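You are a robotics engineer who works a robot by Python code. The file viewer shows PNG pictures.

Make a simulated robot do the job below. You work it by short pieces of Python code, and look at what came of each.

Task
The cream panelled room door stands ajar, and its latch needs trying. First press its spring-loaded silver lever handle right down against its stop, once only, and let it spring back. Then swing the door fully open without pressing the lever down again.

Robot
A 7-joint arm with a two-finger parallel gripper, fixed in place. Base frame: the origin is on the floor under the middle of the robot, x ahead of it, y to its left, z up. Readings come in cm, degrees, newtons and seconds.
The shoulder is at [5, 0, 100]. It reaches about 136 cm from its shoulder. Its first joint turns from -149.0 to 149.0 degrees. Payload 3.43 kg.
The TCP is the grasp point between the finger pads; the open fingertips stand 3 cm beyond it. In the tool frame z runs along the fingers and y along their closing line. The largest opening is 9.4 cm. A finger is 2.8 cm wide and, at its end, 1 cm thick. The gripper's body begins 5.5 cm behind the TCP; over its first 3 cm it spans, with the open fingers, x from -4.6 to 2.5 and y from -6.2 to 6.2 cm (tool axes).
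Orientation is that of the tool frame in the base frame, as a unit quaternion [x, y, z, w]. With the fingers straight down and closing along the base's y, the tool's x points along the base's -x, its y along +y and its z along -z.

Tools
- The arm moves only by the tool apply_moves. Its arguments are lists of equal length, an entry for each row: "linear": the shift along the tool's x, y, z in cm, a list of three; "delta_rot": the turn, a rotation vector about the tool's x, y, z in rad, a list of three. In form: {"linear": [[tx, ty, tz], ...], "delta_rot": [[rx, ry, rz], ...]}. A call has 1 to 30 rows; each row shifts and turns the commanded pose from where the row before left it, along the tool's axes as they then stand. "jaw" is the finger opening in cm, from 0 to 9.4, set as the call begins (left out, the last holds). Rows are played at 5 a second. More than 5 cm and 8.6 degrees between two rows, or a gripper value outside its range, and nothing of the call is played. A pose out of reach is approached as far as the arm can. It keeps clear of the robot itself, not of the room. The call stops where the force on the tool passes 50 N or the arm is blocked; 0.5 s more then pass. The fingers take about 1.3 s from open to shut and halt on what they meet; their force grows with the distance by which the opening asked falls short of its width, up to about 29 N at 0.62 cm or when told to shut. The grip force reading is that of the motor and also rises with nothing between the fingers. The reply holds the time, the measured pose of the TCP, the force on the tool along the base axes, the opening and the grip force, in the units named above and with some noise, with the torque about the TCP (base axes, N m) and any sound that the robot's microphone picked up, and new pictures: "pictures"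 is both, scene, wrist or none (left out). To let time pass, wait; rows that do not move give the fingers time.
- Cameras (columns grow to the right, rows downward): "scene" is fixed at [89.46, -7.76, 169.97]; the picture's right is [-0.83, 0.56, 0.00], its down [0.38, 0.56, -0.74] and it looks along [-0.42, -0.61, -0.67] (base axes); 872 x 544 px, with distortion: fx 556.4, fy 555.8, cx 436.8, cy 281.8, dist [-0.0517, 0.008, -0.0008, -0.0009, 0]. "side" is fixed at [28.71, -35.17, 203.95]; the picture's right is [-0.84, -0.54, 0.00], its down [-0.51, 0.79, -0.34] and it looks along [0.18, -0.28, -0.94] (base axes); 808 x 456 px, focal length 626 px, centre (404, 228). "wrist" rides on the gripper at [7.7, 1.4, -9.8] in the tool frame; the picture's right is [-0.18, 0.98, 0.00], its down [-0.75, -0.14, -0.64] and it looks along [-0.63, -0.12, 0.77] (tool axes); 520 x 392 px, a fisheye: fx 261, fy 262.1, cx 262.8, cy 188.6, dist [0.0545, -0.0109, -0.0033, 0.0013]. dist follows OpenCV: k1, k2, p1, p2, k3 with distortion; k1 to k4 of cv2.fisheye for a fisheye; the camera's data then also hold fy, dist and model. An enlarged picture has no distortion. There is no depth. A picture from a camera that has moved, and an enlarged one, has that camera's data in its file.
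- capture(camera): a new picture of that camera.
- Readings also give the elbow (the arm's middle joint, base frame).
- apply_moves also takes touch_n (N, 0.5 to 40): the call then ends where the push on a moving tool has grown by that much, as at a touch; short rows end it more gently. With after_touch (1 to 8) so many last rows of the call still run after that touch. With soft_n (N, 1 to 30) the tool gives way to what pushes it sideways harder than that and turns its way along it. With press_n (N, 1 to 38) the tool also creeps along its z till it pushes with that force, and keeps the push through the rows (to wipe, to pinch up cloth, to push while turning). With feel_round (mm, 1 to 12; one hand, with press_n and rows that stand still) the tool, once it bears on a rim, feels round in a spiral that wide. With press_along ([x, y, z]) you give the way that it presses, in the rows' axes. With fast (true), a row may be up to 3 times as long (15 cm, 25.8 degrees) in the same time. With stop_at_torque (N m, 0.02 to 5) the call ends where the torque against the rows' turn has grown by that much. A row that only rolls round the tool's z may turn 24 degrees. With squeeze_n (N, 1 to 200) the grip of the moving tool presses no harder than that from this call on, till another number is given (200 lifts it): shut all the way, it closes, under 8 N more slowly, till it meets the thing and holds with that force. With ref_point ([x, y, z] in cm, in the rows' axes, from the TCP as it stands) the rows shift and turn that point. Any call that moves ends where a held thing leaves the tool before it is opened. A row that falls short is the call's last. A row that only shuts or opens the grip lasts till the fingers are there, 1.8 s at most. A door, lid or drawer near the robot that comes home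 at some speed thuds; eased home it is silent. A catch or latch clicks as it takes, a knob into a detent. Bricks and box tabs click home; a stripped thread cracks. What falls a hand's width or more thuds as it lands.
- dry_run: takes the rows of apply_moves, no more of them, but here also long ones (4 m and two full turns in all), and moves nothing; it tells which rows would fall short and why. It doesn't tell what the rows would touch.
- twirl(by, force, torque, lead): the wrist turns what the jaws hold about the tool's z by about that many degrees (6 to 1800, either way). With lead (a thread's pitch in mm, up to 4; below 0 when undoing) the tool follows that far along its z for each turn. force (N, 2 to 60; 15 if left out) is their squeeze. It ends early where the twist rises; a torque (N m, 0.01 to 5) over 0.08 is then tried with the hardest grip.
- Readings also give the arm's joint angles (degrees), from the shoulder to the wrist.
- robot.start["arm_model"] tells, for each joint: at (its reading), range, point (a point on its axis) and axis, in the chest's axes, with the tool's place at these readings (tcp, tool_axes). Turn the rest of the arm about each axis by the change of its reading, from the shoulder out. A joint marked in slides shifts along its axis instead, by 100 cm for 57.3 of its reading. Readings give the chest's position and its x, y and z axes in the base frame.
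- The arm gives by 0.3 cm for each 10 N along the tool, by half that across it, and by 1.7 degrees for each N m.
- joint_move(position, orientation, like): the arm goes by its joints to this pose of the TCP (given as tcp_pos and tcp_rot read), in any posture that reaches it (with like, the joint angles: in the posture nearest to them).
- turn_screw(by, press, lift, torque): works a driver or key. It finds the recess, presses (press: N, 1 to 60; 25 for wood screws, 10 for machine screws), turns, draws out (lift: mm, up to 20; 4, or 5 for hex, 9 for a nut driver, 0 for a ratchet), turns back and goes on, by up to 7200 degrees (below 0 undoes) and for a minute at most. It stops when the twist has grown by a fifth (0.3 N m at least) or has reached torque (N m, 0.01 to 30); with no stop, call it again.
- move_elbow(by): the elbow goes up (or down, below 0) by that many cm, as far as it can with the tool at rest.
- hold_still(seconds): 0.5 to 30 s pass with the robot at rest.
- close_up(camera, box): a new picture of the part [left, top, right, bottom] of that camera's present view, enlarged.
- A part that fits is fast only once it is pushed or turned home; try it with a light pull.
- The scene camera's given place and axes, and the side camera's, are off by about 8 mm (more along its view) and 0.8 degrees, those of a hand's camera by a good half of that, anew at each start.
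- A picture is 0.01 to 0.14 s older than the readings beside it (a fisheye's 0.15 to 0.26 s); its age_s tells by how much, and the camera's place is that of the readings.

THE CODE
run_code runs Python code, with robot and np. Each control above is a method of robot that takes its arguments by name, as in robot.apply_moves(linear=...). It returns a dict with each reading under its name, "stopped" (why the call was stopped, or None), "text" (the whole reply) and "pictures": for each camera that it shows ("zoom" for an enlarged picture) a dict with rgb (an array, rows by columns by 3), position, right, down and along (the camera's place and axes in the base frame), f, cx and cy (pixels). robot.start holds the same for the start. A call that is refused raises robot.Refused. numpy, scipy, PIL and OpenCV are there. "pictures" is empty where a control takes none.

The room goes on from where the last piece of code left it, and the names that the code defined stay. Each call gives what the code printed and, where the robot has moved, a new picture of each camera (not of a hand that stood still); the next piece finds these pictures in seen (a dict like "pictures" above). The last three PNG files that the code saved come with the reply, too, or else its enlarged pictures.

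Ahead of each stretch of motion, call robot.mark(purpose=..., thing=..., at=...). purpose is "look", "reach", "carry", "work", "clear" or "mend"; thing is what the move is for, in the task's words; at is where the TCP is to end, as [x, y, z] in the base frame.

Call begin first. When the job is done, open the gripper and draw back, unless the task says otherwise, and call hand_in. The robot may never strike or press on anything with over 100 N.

Request:
begin()

```text
The code runs in /workdir/runs/start0.
time_s: 0.0
tcp_pos: [-4.61, -77.89, 115.67]
tcp_rot: [0.0, 1.0, 0.001, 0.0]
force: [0.0, 0.4, 0.2]
wrist_torque: [-0.01, 0.03, 0.05]
opening: 9.41
finger_force: 0.1
joint angles: [97.1, 114.5, 11.3, 9.5, 0.0, -114.5, -97.0]
elbow: [-3.64, -68.88, 131.46]
chest position: [0.07, 0.04, 99.96]
chest axes: [[1.0, 0.0, 0.0], [0.0, 1.0, 0.0], [0.0, 0.0, 1.0]]
at 0 s; pictures: scene, wrist, side
```

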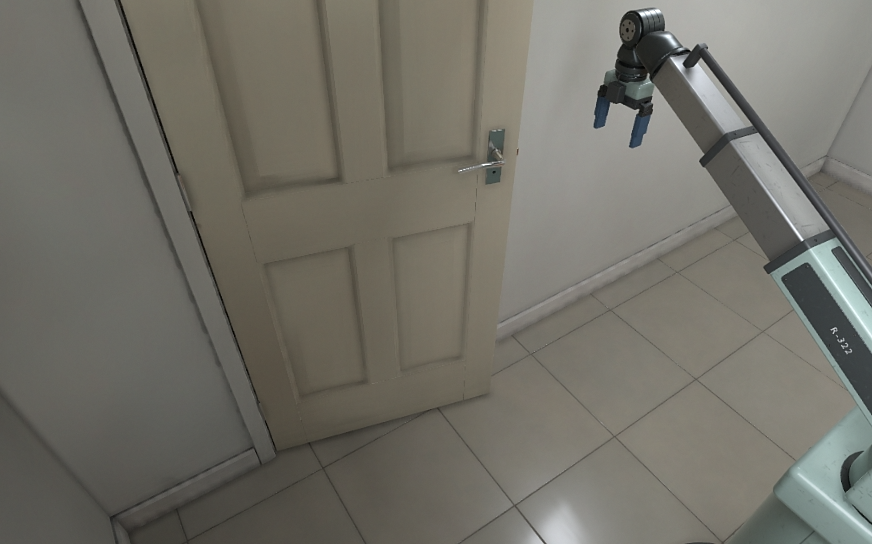

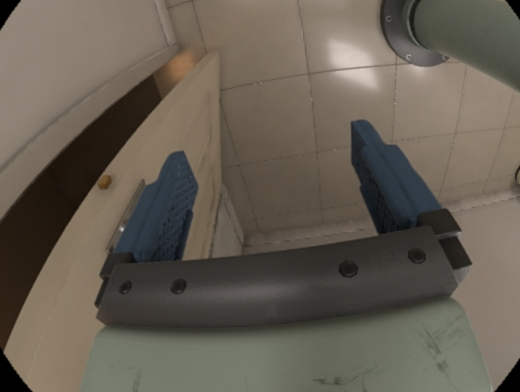

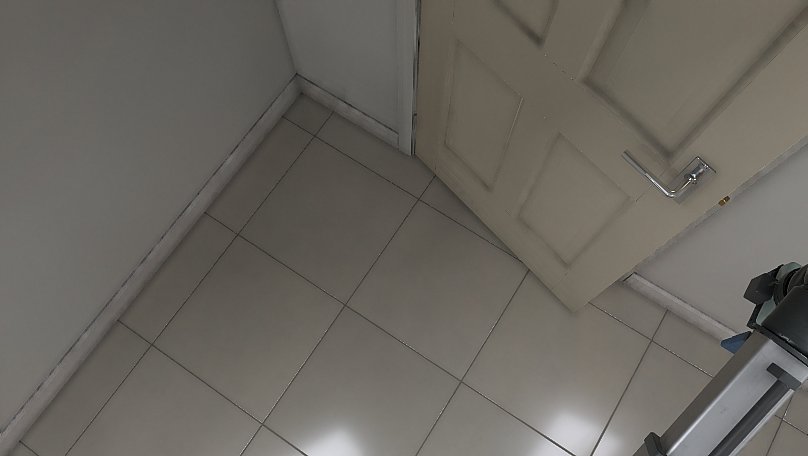

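```python
import json
from PIL import Image
s=robot.start
print(s.keys())
print(s['arm_model'])
for k,v in s['pictures'].items():
    print(k,{a:b for a,b in v.items() if a!='rgb'})
z1=robot.close_up(camera='scene',box=[440,110,540,200])
z2=robot.close_up(camera='side',box=[610,130,750,220])
for z in (z1,z2):
    print(z['text'])
    print({a:b for a,b in z['pictures']['zoom'].items() if a!='rgb'}, z['pictures']['zoom']['rgb'].shape)
```

```text
dict_keys(['stopped', 'text', 'time_s', 'tcp_pos', 'tcp_rot', 'force', 'wrist_torque', 'opening', 'finger_force', 'joint angles', 'elbow', 'chest position', 'chest axes', 'pictures', 'arm_model'])
{'at': [97.06, 114.49, 11.26, 9.48, 0.01, -114.48, -97.03], 'range': [[-147.0, 147.0], [38.0, 138.0], [0.0, 19.0], [0.0, 19.0], [-164.0, 164.0], [-115.0, 115.0], [-172.0, 172.0]], 'point': [[5.0, 0.0, -13.0], [5.0, 0.0, 0.0], [-1.44, -52.06, 23.9], [-3.52, -68.81, 31.59], [-3.52, -68.81, 31.59], [-4.64, -77.84, 35.74], [-4.63, -77.84, 29.24]], 'axis': [[0.0, 0.0, -1.0], [-0.9924, 0.1228, 0.0], [-0.1118, -0.9031, 0.4146], [-0.1118, -0.9031, 0.4146], [-0.1118, -0.9031, 0.4146], [-0.9924, 0.1228, -0.0001], [0.0001, -0.0002, -1.0]], 'slides': [False, False, True, True, False, False, False], 'tcp': [-4.63, -77.85, 15.74], 'tool_axes': [[-1.0, 0.0003, -0.0001], [0.0003, 1.0, -0.0002], [0.0001, -0.0002, -1.0]]}
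scene {'position': array([ 89.46,  -7.76, 169.97]), 'right': array([-0.8277,  0.5611,  0.    ]), 'down': array([ 0.377 ,  0.5561, -0.7407]), 'along': array([-0.4156, -0.6131, -0.6719]), 'f': 556.4, 'cx': 436.8, 'cy': 281.8, 'fy': 555.8, 'dist': array([-0.0517,  0.008 , -0.0008, -0.0009,  0.    ]), 'model': 'radial', 'age_s': 0.051}
wrist {'position': array([-12.36, -76.44, 125.48]), 'right': array([0.1841, 0.9829, 0.    ]), 'down': array([ 0.7546, -0.1414,  0.6408]), 'along': array([ 0.6298, -0.118 , -0.7677]), 'f': 261.0, 'cx': 262.8, 'cy': 188.6, 'fy': 262.1, 'dist': array([ 0.0545, -0.0109, -0.0033,  0.0013]), 'model': 'fisheye', 'age_s': 0.186}
side {'position': array([ 28.71, -35.17, 203.95]), 'right': array([-0.8403, -0.5421,  0.    ]), 'down': array([-0.5107,  0.7918, -0.3351]), 'along': array([ 0.1816, -0.2816, -0.9422]), 'f': 626.4, 'cx': 404.0, 'cy': 228.0, 'age_s': 0.026}
5.98 times; it has an f, cx and cy of its own
{'position': array([ 89.46,  -7.76, 169.97]), 'right': array([-0.8277,  0.5611,  0.    ]), 'down': array([ 0.377 ,  0.5561, -0.7407]), 'along': array([-0.4156, -0.6131, -0.6719]), 'f': 3328.6, 'cx': 115.3, 'cy': 1035.3, 'age_s': 0.051} (545, 872, 3)
5.07 times; it has an f, cx and cy of its own
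{'position': array([ 28.71, -35.17, 203.95]), 'right': array([-0.8403, -0.5421,  0.    ]), 'down': array([-0.5107,  0.7918, -0.3351]), 'along': array([ 0.1816, -0.2816, -0.9422]), 'f': 3173.9, 'cx': -994.4, 'cy': 496.5, 'age_s': 0.026} (456, 808, 3)
at 0 s; pictures: 002_zoom.png, 003_zoom.png
```

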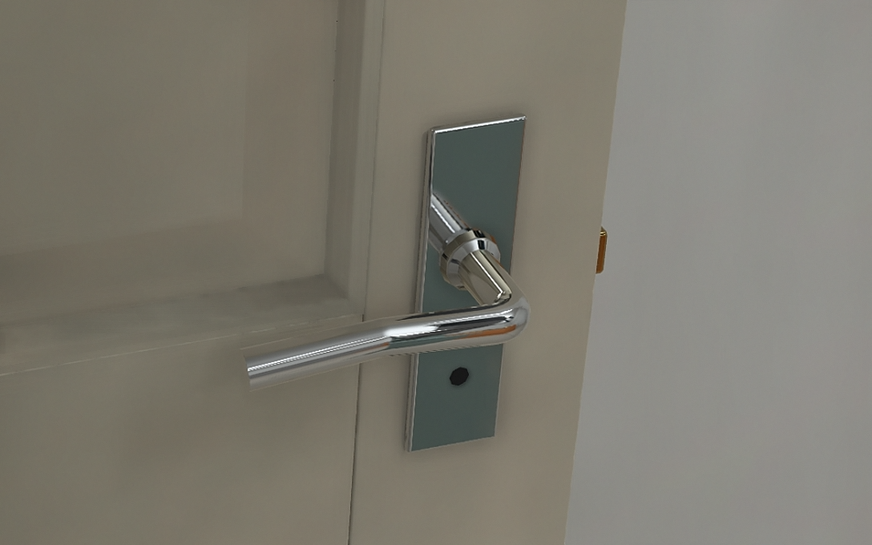

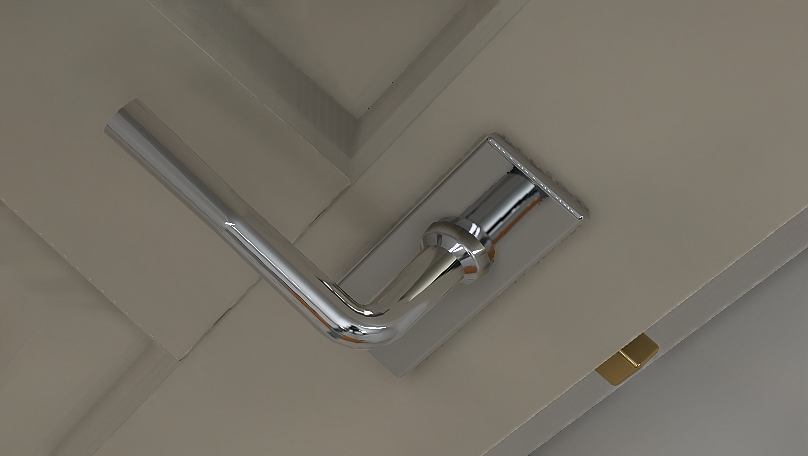

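```python
import cv2
from scipy.spatial.transform import Rotation as Rot
np.set_printoptions(precision=2,suppress=True)
def ray(c,u,v):
    f=c['f'];fy=c.get('fy',f)
    K=np.array([[f,0,c['cx']],[0,fy,c['cy']],[0,0,1.]])
    p=np.array([[[u,v]]],float)
    if c.get('model')=='fisheye':
        x,y=cv2.fisheye.undistortPoints(p,K,np.array(c['dist']))[0,0]
    elif c.get('model')=='radial':
        x,y=cv2.undistortPoints(p,K,np.array(c['dist']))[0,0]
    else:
        x,y=(u-c['cx'])/f,(v-c['cy'])/fy
    d=x*np.array(c['right'])+y*np.array(c['down'])+np.array(c['along'])
    return np.array(c['position'],float),d/np.linalg.norm(d)
def proj(c,P):
    P=np.atleast_2d(np.array(P,float))-c['position']
    Q=np.stack([P@c['right'],P@c['down'],P@c['along']],1)
    f=c['f'];fy=c.get('fy',f)
    K=np.array([[f,0,c['cx']],[0,fy,c['cy']],[0,0,1.]])
    if c.get('model')=='fisheye':
        return cv2.fisheye.projectPoints(Q[None],np.zeros(3),np.zeros(3),K,np.array(c['dist']))[0][0]
    d=np.array(c['dist']) if c.get('model')=='radial' else np.zeros(5)
    return cv2.projectPoints(Q,np.zeros(3),np.zeros(3),K,d)[0][:,0]
def tri(*obs):
    A=np.zeros((3,3));b=np.zeros(3);R=[]
    for c,u,v in obs:
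        o,d=ray(c,u,v);M=np.eye(3)-np.outer(d,d);A+=M;b+=M@o;R.append((o,M))
    P=np.linalg.solve(A,b)
    return P,[round(float(np.linalg.norm(M@(P-o))),2) for o,M in R]
def onz(c,u,v,z=0):
    o,d=ray(c,u,v);return o+d*(z-o[2])/d[2]
SC=s['pictures']['scene'];SD=s['pictures']['side'];W0=s['pictures']['wrist']
Z1=z1['pictures']['zoom'];Z2=z2['pictures']['zoom']
for n,a,b in [('tip',(246,368),(122,117)),('elbow',(513,318),(362,329)),('rose',(469,257),(456,249)),('plateTL',(431,128),(492,134)),('plateTR',(526,115),(586,217)),('plateBR',(495,436),(399,376)),('latch',(603,230),(640,350))]:
    print(n,*tri((Z1,*a),(Z2,*b)))
print('door bottom free',tri((SC,489,394),(SD,573,313)),onz(SC,489,394),onz(SD,573,313))
print('door bottom hinge',tri((SC,277,451),(SD,415,155)),onz(SC,277,451),onz(SD,415,155))
print('corner',onz(SC,130,531),onz(SD,301,92))
for k in ('scene','side','wrist'):
    im=Image.fromarray(s['pictures'][k]['rgb']);im.resize((im.width*2,im.height*2),Image.LANCZOS).save(k+'0.png')
```

```text
tip [ 22.56 -98.15 103.05] [0.44, 0.44]
elbow [ 12.07 -95.01 103.37] [0.55, 0.55]
rose [ 10.65 -99.48 103.52] [0.5, 0.5]
plateTL [  12.4  -100.25  109.28] [0.46, 0.46]
plateTR [  8.57 -99.16 109.21] [0.49, 0.49]
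plateBR [  8.7  -99.26  94.63] [0.57, 0.57]
latch [  3.48 -99.83 102.49] [0.73, 0.73]
door bottom free (array([  5.04, -99.55,   3.  ]), [0.88, 0.88]) [   3.19 -100.33    0.  ] [   5.08 -101.33    0.  ]
door bottom hinge (array([  78.58, -119.72,    3.98]), [0.37, 0.37]) [  78.12 -122.02   -0.  ] [  79.83 -121.75    0.  ]
corner [ 127.32 -120.9     0.  ] [ 129.73 -120.64    0.  ]
at 0 s; pictures: scene0.png, side0.png, wrist0.png
```

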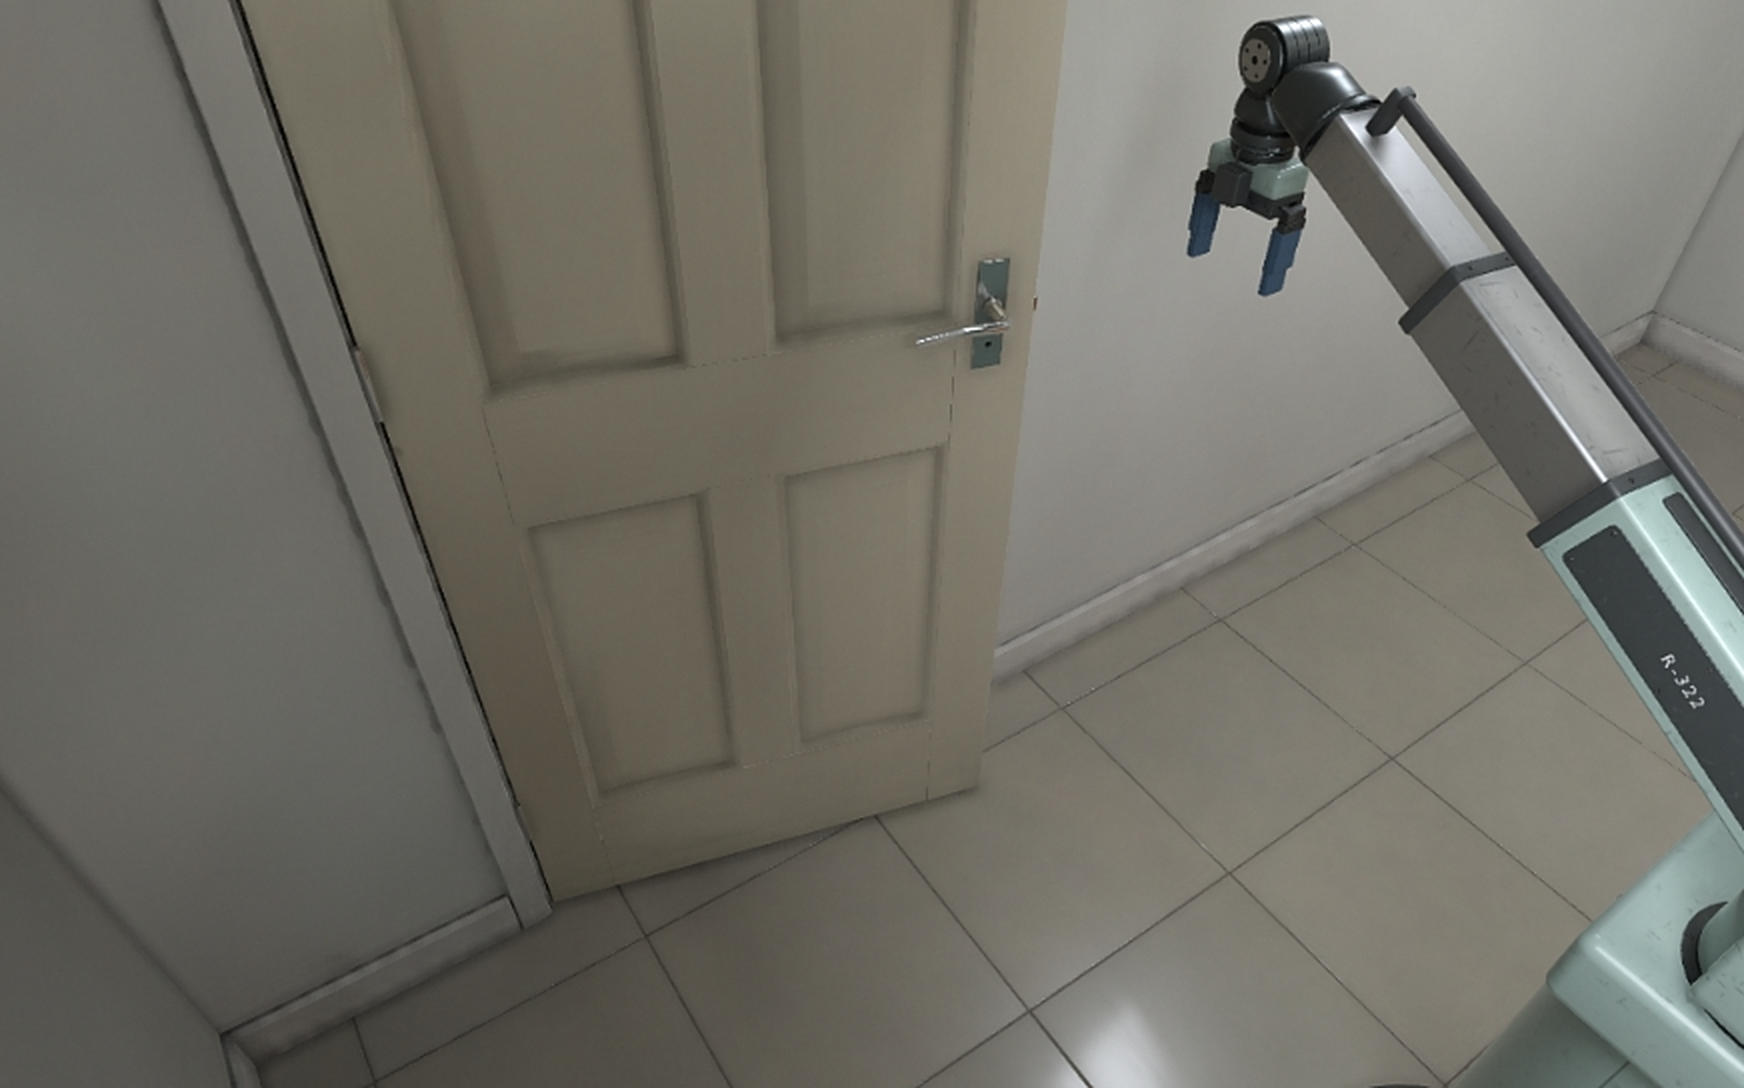

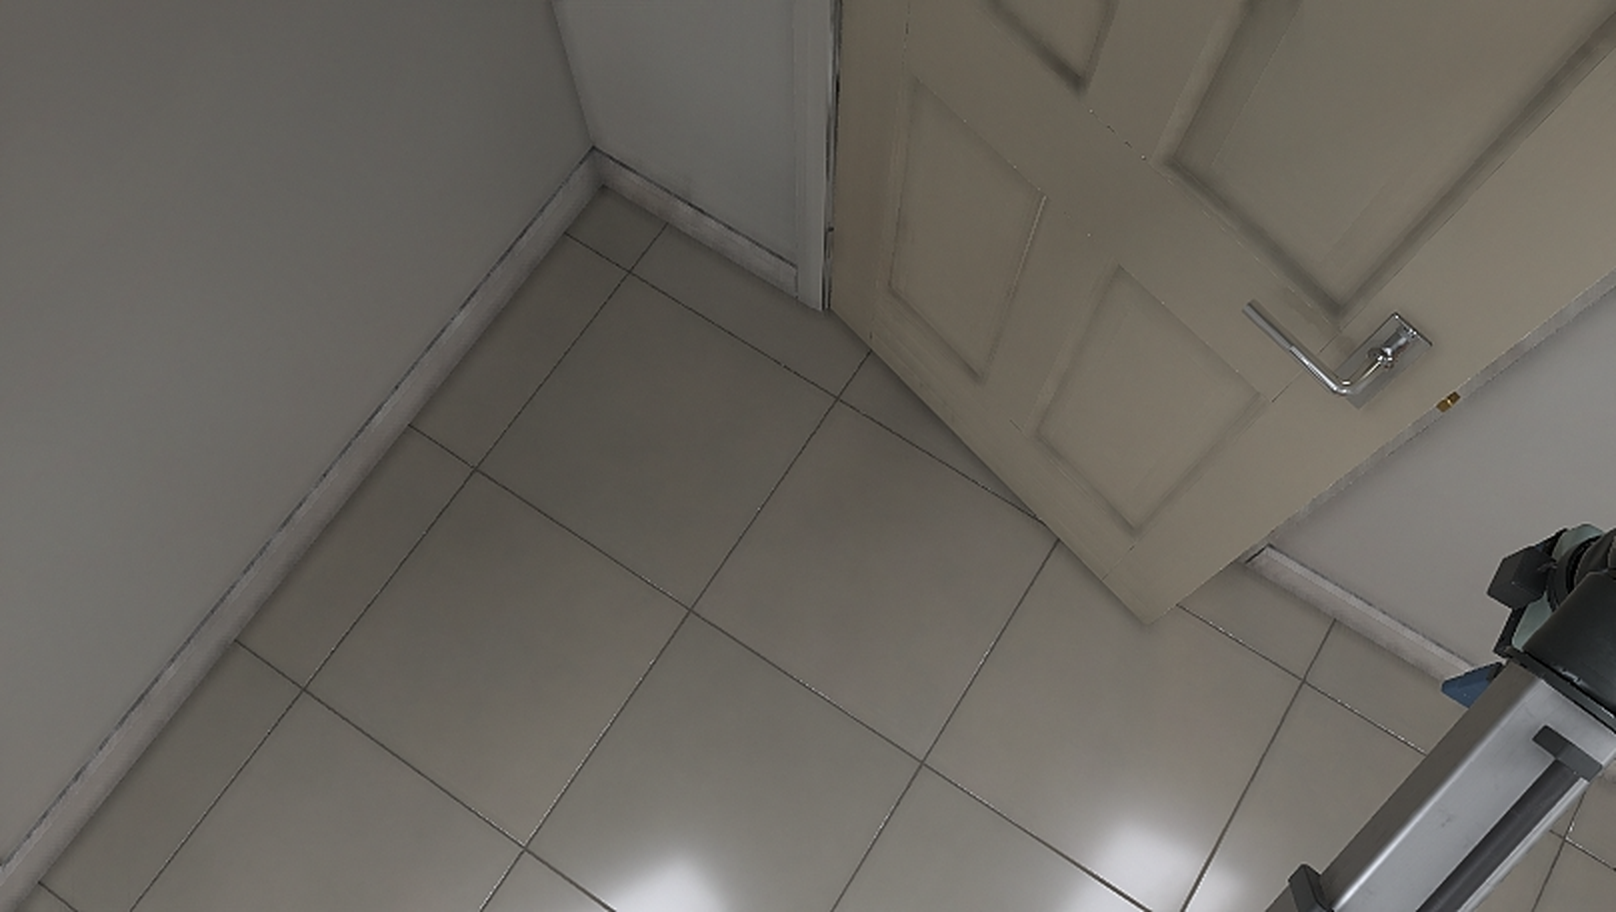

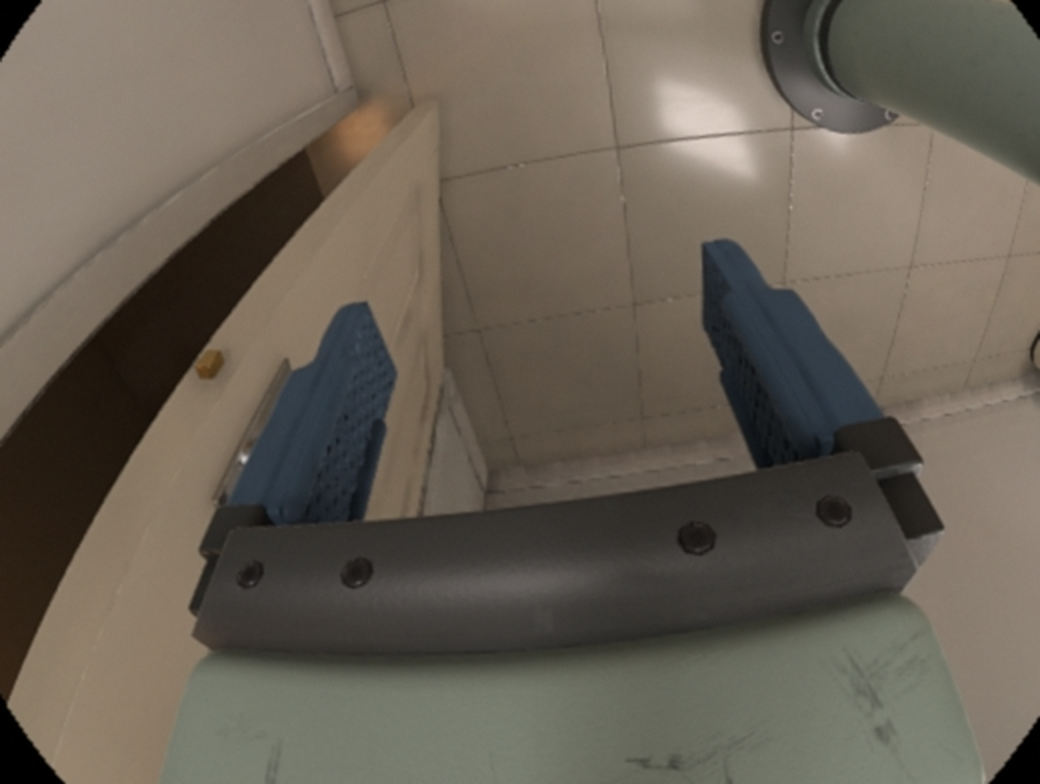

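```python
z3=robot.close_up(camera='scene',box=[570,60,690,155])
z4=robot.close_up(camera='scene',box=[140,150,240,240])
z5=robot.close_up(camera='scene',box=[220,385,320,475])
Z3,Z4,Z5=[z['pictures']['zoom'] for z in (z3,z4,z5)]
T=np.array(s['tcp_pos'])
print(proj(Z3,[T+[a,b,-3] for b in (-5.7,-4.7,4.7,5.7) for a in (-1.4,0,1.4)]))
```

```text
[[251.22 368.98]
 [226.69 377.94]
 [201.93 386.99]
 [269.59 378.43]
 [245.03 387.47]
 [220.23 396.61]
 [451.65 471.96]
 [426.78 481.92]
 [401.67 491.97]
 [472.06 482.45]
 [447.17 492.51]
 [422.02 502.67]]
at 0 s; pictures: 004_zoom.png, 005_zoom.png, 006_zoom.png
```

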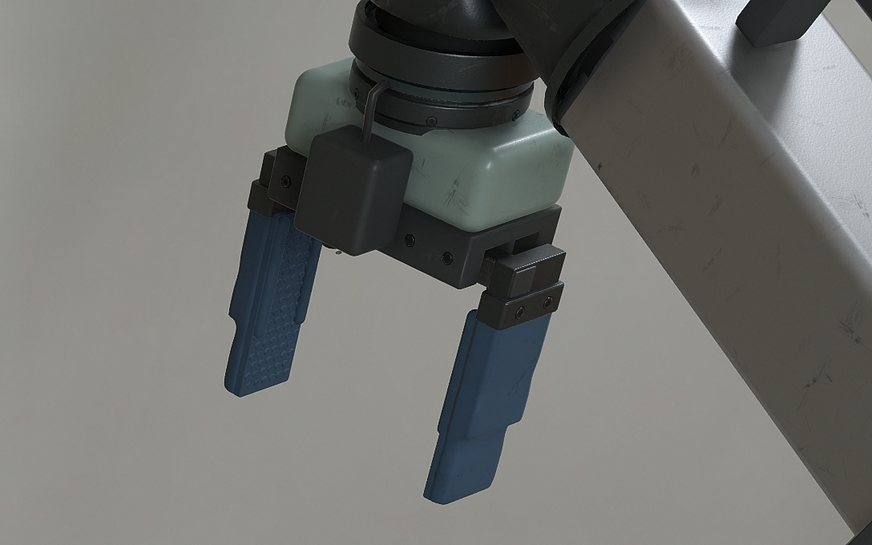

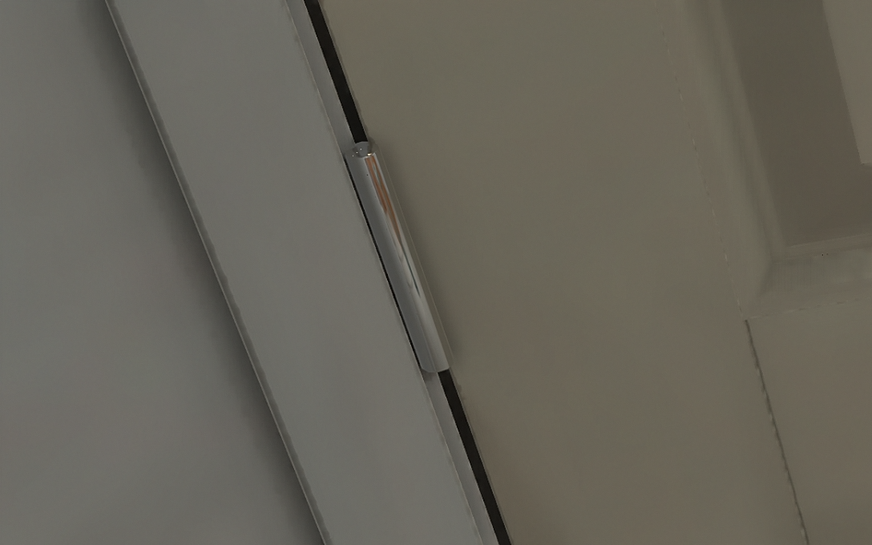

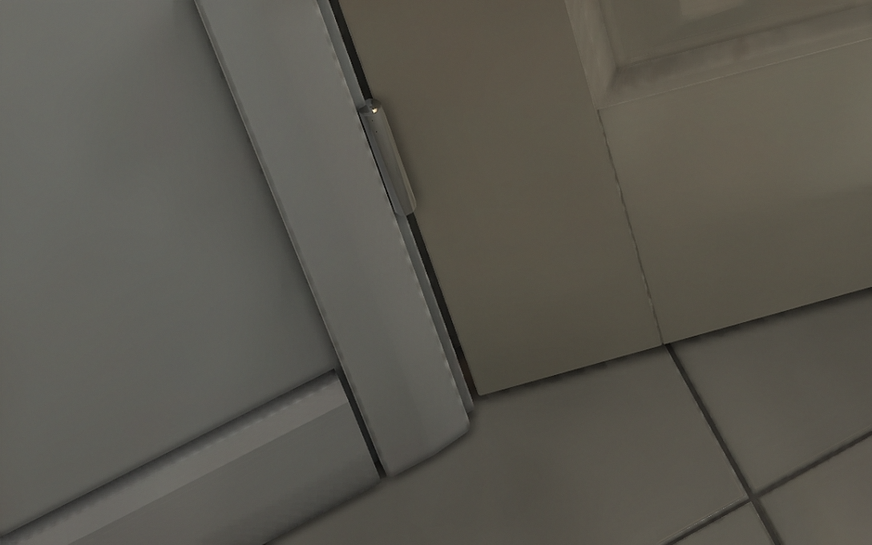

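```python
h=lambda L:[((u-0.5)/2,(v-0.5)/2) for u,v in L]
tS=h([(648,937),(1063,707),(1222,619),(1353,545),(1470,480),(1030,1011),(1229,873),(1392,758),(1528,663),(375,1083)])
tD=h([(629,272),(838,400),(474,469),(692,610),(923,762),(304,690),(525,849),(1303,682)])
tW=h([(617,149),(635,304),(793,127),(790,283),(911,267),(480,329),(641,415)])
for c,L in ((SC,tS),(SD,tD),(W0,tW)):
    print(np.array([onz(c,*p)[:2] for p in L]).T)
z6=robot.close_up(camera='side',box=[690,260,808,370])
z7=robot.close_up(camera='side',box=[370,95,470,175])
z8=robot.close_up(camera='side',box=[530,250,660,330])
Z6,Z7,Z8=[z['pictures']['zoom'] for z in (z6,z7,z8)]
print(proj(Z6,[T+[a,b,-3] for b in (-5.7,-4.7) for a in (-1.4,0,1.4)]))
```

```text
[[  67.6   -23.04  -68.15 -112.22 -157.85   23.12  -21.9   -67.08 -112.27
   113.19]
 [-107.22 -106.51 -105.83 -105.38 -104.55  -61.51  -61.07  -60.61  -59.75
  -107.98]]
[[ 114.87   69.37  115.18   69.61   24.78  114.95   69.95  -20.52]
 [-108.39 -107.78  -62.99  -63.    -62.67  -18.06  -17.81 -106.99]]
[[  24.46   69.53   23.21   69.44   68.67   69.98  113.82]
 [ -61.09  -60.23  -15.47  -13.09   30.47 -105.56  -60.54]]
[[675.24 144.98]
 [638.4  124.39]
 [601.77 103.91]
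 [664.77 167.92]
 [627.86 147.2 ]
 [591.15 126.6 ]]
at 0 s; pictures: 007_zoom.png, 008_zoom.png, 009_zoom.png
```

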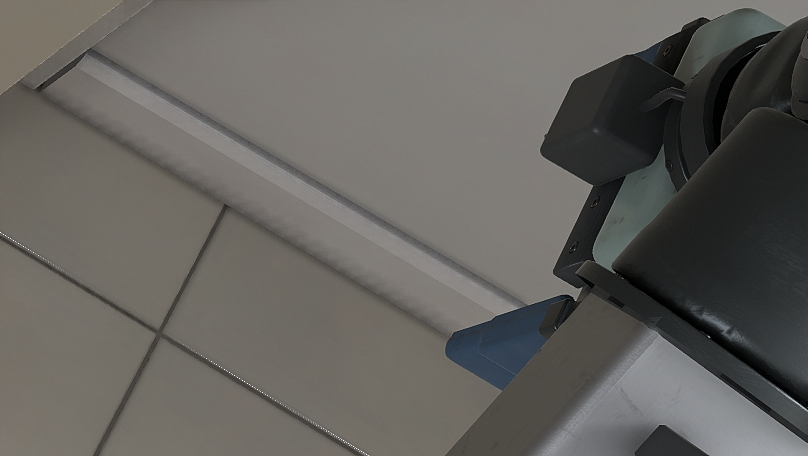

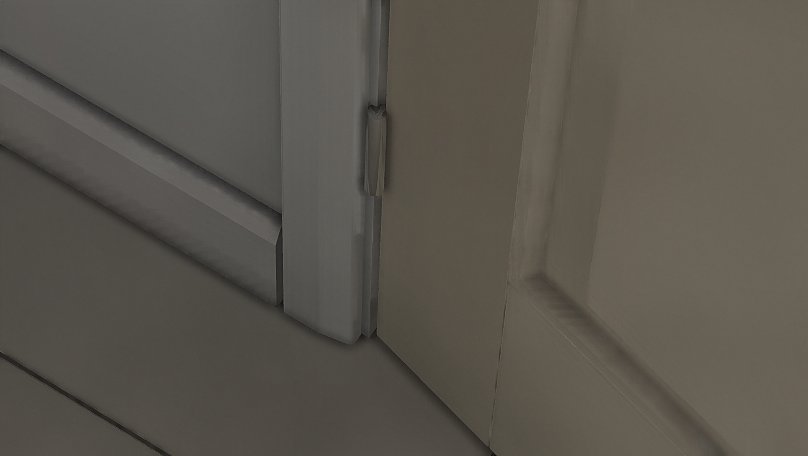

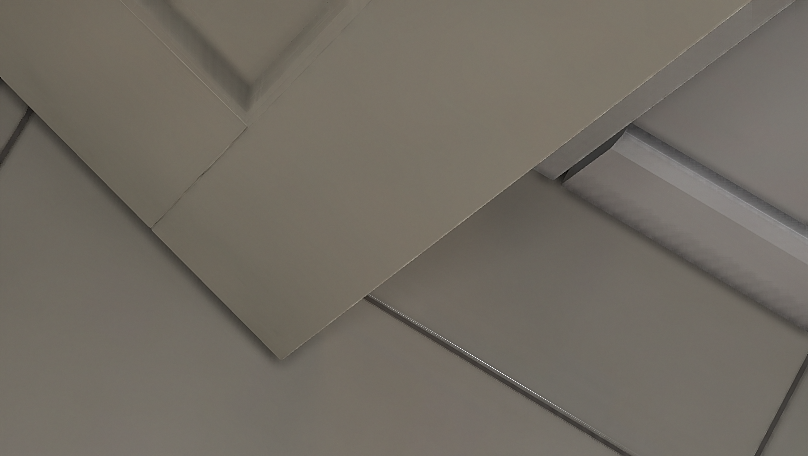

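```python
from scipy.optimize import least_squares
def adj(c,p):
    R=Rot.from_rotvec(np.radians(p[3:6]));d=dict(c)
    d['position']=c['position']+p[:3]
    for k in ('right','down','along'): d[k]=R.apply(c[k])
    return d
def idx(c,L): return [np.round((onz(c,*p)[:2]-[24,-62])/45) for p in L]
iS,iD,iW=idx(SC,tS),idx(SD,tD),idx(W0,tW)
pairs={'tip':[(Z1,0,246,368,4),(Z2,1,122,117,4)],'elbow':[(Z1,0,513,318,6),(Z2,1,362,329,6)],'rose':[(Z1,0,469,257,4),(Z2,1,456,249,4)],
'pTL':[(Z1,0,431,128,2),(Z2,1,490,136,2)],'pTR':[(Z1,0,526,115,2),(Z2,1,584,218,2)],'pBR':[(Z1,0,495,436,2),(Z2,1,399,376,2)],
'hb':[(Z5,0,478,396,2),(Z7,1,377,335,2)],'hk':[(Z5,0,371,105,3),(Z7,1,377,110,3)],'fb':[(SC,0,489,393.5,1),(Z8,1,282,359,2)],
'latch':[(Z1,0,602,250,8),(Z2,1,627,362,8),(W0,2,104.3,182,1.5)]}
names=list(pairs)
X0=np.concatenate([np.zeros(18),[24,-62,45,0]]+[tri(*[(c,u,v) for c,_,u,v,_ in pairs[n]])[0] for n in names])
def res(X):
    r=[];P=X[:18].reshape(3,6);g=X[18:22]
    r+=list(P[0]/[.5,.5,.5,.5,.5,.5])+list(P[1]/[.5,.5,.6,.5,.5,.5])+list(P[2]/.3)
    r.append(g[3]/0.3)
    Rg=Rot.from_euler('z',g[3],degrees=True)
    for k,(c,L,I) in enumerate(((SC,tS,iS),(SD,tD,iD),(W0,tW,iW))):
        pts=[np.array([g[0],g[1],0])+Rg.apply([i[0]*g[2],i[1]*g[2],0]) for i in I]
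        r+=list(((proj(adj(c,P[k]),pts)-np.array(L))/(.6 if k<2 else 1.)).ravel())
    Q=dict(zip(names,X[22:].reshape(-1,3)))
    for n in names:
        for c,k,u,v,sg in pairs[n]: r+=list((proj(adj(c,P[k]),Q[n])[0]-[u,v])/sg)
    r+=list((proj(adj(Z3,P[0]),T+[0,-4.7,-3])[0]-[264.5,388])/4)
    r+=list((proj(adj(Z3,P[0]),T+[0,5.7,-3])[0]-[467,495.5])/4)
    r+=list((proj(adj(Z6,P[1]),T+[1.4,5.7,-3])[0]-[444,354])/6)
    r+=list((Q['pTR']-Q['pBR'])[:2]/.1)
    return np.array(r)
o=least_squares(res,X0,loss='soft_l1')
PC=o.x[:18].reshape(3,6);print(PC,o.x[18:22],o.cost,np.abs(o.fun).max())
Q=dict(zip(names,o.x[22:].reshape(-1,3)))
for n in names: print(n,Q[n])
d=Q['fb']-Q['hb'];print(np.linalg.norm(d),np.degrees(np.arctan2(d[1],-d[0])))
```

```text
[[-0.1  -0.02 -0.02  0.27  0.16  0.55]
 [-0.14  0.14  1.34  0.34  0.45  0.28]
 [-0.11  0.01 -0.16 -0.1   0.3  -0.46]] [ 23.06 -61.33  45.22  -0.06] 16.88928410811151 2.8310727848598845
tip [ 22.02 -99.33 101.73]
elbow [ 11.25 -96.32 102.03]
rose [   9.8  -100.93  102.1 ]
pTL [  11.68 -101.64  108.  ]
pTR [   7.74 -100.62  107.91]
pBR [   7.76 -100.64   93.09]
hb [  78.71 -120.65    0.5 ]
hk [  78.96 -119.94   29.73]
fb [   3.3  -100.69   -0.35]
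latch [   2.51 -101.31  100.33]
78.00997941061394 14.82663058238596
at 0 s; pictures: none, as the robot has not moved
```

```python
UP=np.array([0,0,1.])
def dn(th):
    t=np.radians(th);return np.array([-np.cos(t),np.sin(t),0]),np.array([np.sin(t),np.cos(t),0])
def frame(z,y):
    z=np.array(z,float);z/=np.linalg.norm(z);y=np.array(y,float);y-=z*(y@z);y/=np.linalg.norm(y)
    return Rot.from_matrix(np.stack([np.cross(y,z),y,z],1))
def rows(p0,R0,poses):
    L=[];D=[]
    for p,R in poses:
        L.append(R0.inv().apply(p-p0).tolist());D.append((R0.inv()*R).as_rotvec().tolist());p0,R0=p,R
    return dict(linear=L,delta_rot=D)
def ease(n,a=0.25):
    t=(np.arange(n)+.5)/n;v=np.minimum(1,np.minimum(t,1-t)/a);return np.cumsum(v)/v.sum()
def slerp(R0,R1,u): return R0*Rot.from_rotvec((R0.inv()*R1).as_rotvec()*u)
def line(p0,R0,p1,R1,n): return [(p0+(p1-p0)*u,slerp(R0,R1,u)) for u in ease(n)]
def pose(r): return np.array(r['tcp_pos'],float),Rot.from_quat(r['tcp_rot'])
def mx(rw): return np.linalg.norm(rw['linear'],axis=1).max(),np.degrees(np.linalg.norm(rw['delta_rot'],axis=1).max())
th0=15.0;e,n=dn(th0)
Rp=frame(-n,-UP);print(Rp.as_matrix())
C=np.array([11.5,-95.9,102.4])-8.5*e
pre=C+9*n+UP*(0.85+1.5-4.7)
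p0,R0=pose(s)
rw=rows(p0,R0,line(p0,R0,pre,Rp,17));print(pre,mx(rw))
print(robot.dry_run(**rw)['text'])
```

```text
[[-0.97  0.   -0.26]
 [ 0.26 -0.   -0.97]
 [ 0.   -1.    0.  ]]
[ 22.04 -89.41 100.05] (np.float64(2.5826714778641113), np.float64(7.135993472313861))
every row is in reach
at 0 s; pictures: scene, wrist, side
```

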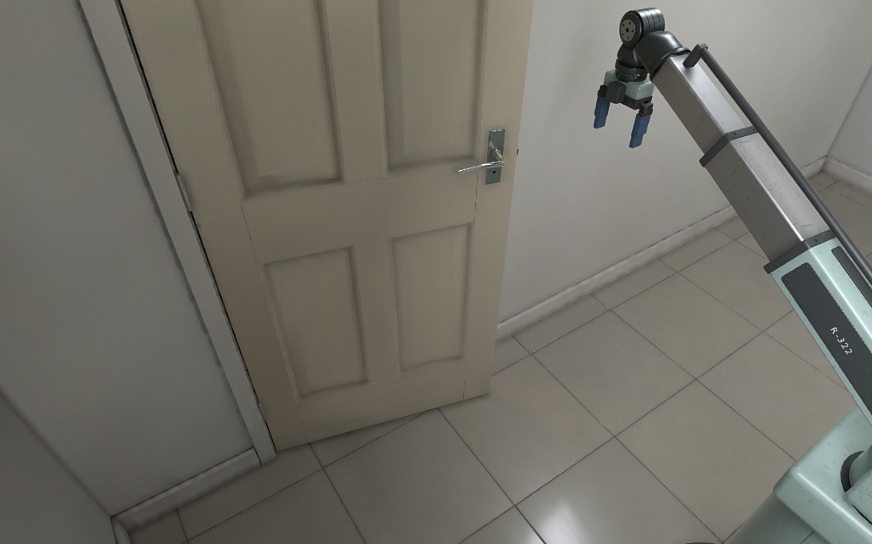

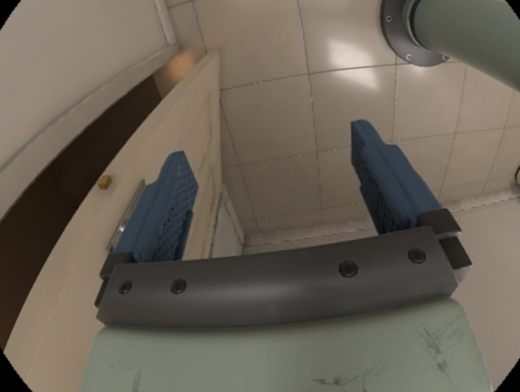

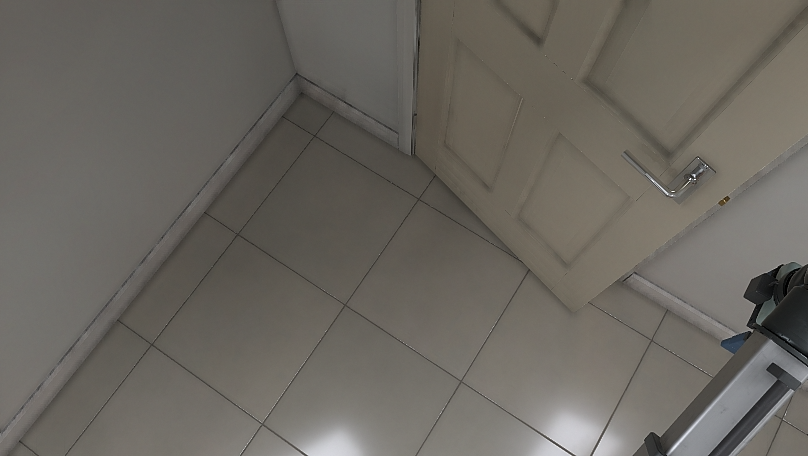

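```python
AM=s['arm_model']
def fk(q):
    R=Rot.identity();t=np.zeros(3)
    for i in range(7):
        a=np.array(AM['axis'][i]);p=np.array(AM['point'][i]);d=q[i]-AM['at'][i]
        if AM['slides'][i]: Ri=Rot.identity();ti=a*d*100/57.3
        else: Ri=Rot.from_rotvec(a*np.radians(d));ti=p-Ri.apply(p)
        t=t+R.apply(ti);R=R*Ri
    return R.apply(AM['tcp'])+t+[0,0,100],R*Rot.from_matrix(np.array(AM['tool_axes']).T)
def ik(p,R,q0):
    f=lambda q:np.concatenate([fk(q)[0]-p,np.degrees((fk(q)[1].inv()*R).as_rotvec()),1e-3*(q-q0)])
    return least_squares(f,q0).x
def track(poses,q,every=3):
    for i,(p,R) in enumerate(poses):
        q=ik(p,R,q)
        if i%every==0 or i==len(poses)-1: print(i,p,q.round(0))
    return q
def about(p,R,c,ax,deg):
    Q_=Rot.from_rotvec(np.array(ax)*np.radians(deg));return c+Q_.apply(p-c),Q_*R
q=track(line(p0,R0,pre,Rp,17),np.array(s['joint angles']))
piv=C+8.5*e
print('press');q2=track([about(pre-9*n,Rp,piv,n,a) for a in range(0,61,10)],q)
H=np.array([79,-119.8,0])
def edge(th,z,depth=2.,tilt=0):
    e_,n_=dn(th);t=np.radians(tilt)
    return H+e_*(78-depth)-n_*2.7+UP*z,frame(-e_*np.cos(t)-UP*np.sin(t),-n_)
print('to edge');q3=track(line(pre,Rp,*edge(15,124,-8),20),q)
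print('swing');q4=track([edge(a,124) for a in range(15,131,5)],q3,2)
```

```text
0 [ -4.36 -78.   115.53] [  97.  114.   11.    9.   -0. -114.  -97.]
3 [ -0.68 -79.59 113.37] [  94.  114.   10.    8.   -1. -100.  -92.]
6 [  5.58 -82.29 109.7 ] [ 88. 110.   8.   7.  -7. -76. -84.]
9 [ 11.85 -85.   106.02] [ 82. 104.   7.   5. -21. -52. -69.]
12 [ 18.11 -87.71 102.35] [ 76.  96.   7.   5. -56. -33. -34.]
15 [ 21.79 -89.3  100.19] [ 73.  90.   8.   6. -88. -32.  -2.]
16 [ 22.04 -89.41 100.05] [ 72.  90.   8.   6. -90. -33.  -0.]
press
0 [ 19.71 -98.1  100.05] [ 76.  90.  10.   8. -90. -29.  -0.]
3 [ 17.48 -97.5   96.11] [ 77.  87.  10.   8. -95. -28. -24.]
6 [ 13.64 -96.47  93.86] [ 80.  86.   9.   7. -99. -26. -50.]
to edge
0 [ 21.86 -89.48 100.21] [ 73.  90.   8.   6. -91. -32.   0.]
3 [ 19.18 -90.55 102.6 ] [  77.   90.    7.    6. -109.  -21.   10.]
6 [ 14.   -92.63 107.24] [  86.   91.    8.    6. -199.  -16.   85.]
9 [  8.64 -94.78 112.03] [  94.   94.    9.    7. -242.  -37.  114.]
12 [  3.27 -96.93 116.81] [ 101.   97.   11.   10. -256.  -60.  114.]
15 [ -1.91 -99.   121.45] [ 105.  101.   14.   12. -265.  -81.  108.]
18 [  -4.59 -100.08  123.84] [ 107.  103.   16.   14. -269.  -91.  104.]
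19 [  -4.77 -100.15  124.  ] [ 107.  104.   16.   14. -270.  -92.  104.]
swing
0 [   4.89 -102.74  124.  ] [ 101.  104.   16.   14. -271.  -86.  104.]
2 [  8.98 -90.13 124.  ] [ 100.  106.   11.   10. -274.  -75.  107.]
4 [ 15.2  -78.42 124.  ] [  95.  110.    7.    5. -281.  -62.  112.]
6 [ 23.35 -67.97 124.  ] [  86.  114.    4.    2. -295.  -46.  124.]
8 [ 33.2  -59.09 124.  ] [  69.  118.    1.   -0. -332.  -31.  156.]
10 [ 44.43 -52.06 124.  ] [  48.  118.    1.   -0. -394.  -32.  210.]
12 [ 56.72 -47.09 124.  ] [  31.  114.    4.    2. -427.  -49.  238.]
14 [ 69.69 -44.32 124.  ] [  21.  110.    7.    5. -441.  -65.  248.]
16 [ 82.93 -43.85 124.  ] [  17.  106.   11.   10. -447.  -79.  254.]
18 [ 96.06 -45.69 124.  ] [  15.  104.   16.   14. -450.  -90.  256.]
20 [108.67 -49.78 124.  ] [  16.  102.   21.   19. -452.  -99.  258.]
22 [120.38 -56.   124.  ] [  17.  100.   25.   23. -453. -107.  259.]
23 [125.78 -59.85 124.  ] [  18.  100.   28.   26. -454. -111.  260.]
at 0 s; pictures: none, as the robot has not moved
```

```python
robot.mark(purpose='reach',thing='silver lever handle',at=pre.tolist())
r1=robot.apply_moves(**rw,pictures='both');print(r1['text'])
W1=robot.capture(camera='wrist')['pictures']['wrist']
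za=robot.close_up(camera='scene',box=[430,115,560,215])['pictures']['zoom']
zb=robot.close_up(camera='side',box=[580,130,750,250])['pictures']['zoom']
Image.fromarray(W1['rgb']).resize((1560,1176),Image.LANCZOS).save('w1.png')
Image.fromarray(za['rgb']).save('za.png');Image.fromarray(zb['rgb']).save('zb.png')
print({k:(proj(W1,Q[k])[0]*3+1).round() for k in Q})
```

```text
time_s: 3.8
tcp_pos: [22.16, -89.41, 100.34]
tcp_rot: [-0.094, -0.699, 0.703, 0.092]
force: [-0.3, 0.4, -0.3]
wrist_torque: [-0.01, -0.01, 0.0]
opening: 9.41
finger_force: 0.1
joint angles: [72.3, 90.1, 7.5, 5.9, -90.5, -32.7, 0.5]
elbow: [24.14, -60.68, 100.21]
joints allow a turn about the tool's z of: [170.0, -170.0]
chest position: [0.07, 0.04, 99.96]
chest axes: [[1.0, 0.0, 0.0], [0.0, 1.0, 0.0], [0.0, 0.0, 1.0]]
{'tip': array([755., 410.]), 'elbow': array([639.,  -3.]), 'rose': array([665.,  -8.]), 'pTL': array([496., 110.]), 'pTR': array([461., -16.]), 'pBR': array([ 973., -129.]), 'hb': array([1705.,  759.]), 'hk': array([1563.,  831.]), 'fb': array([1996.,  112.]), 'latch': array([ 685., -231.])}
at 4 s; pictures: scene, wrist, side, w1.png, za.png, zb.png
```

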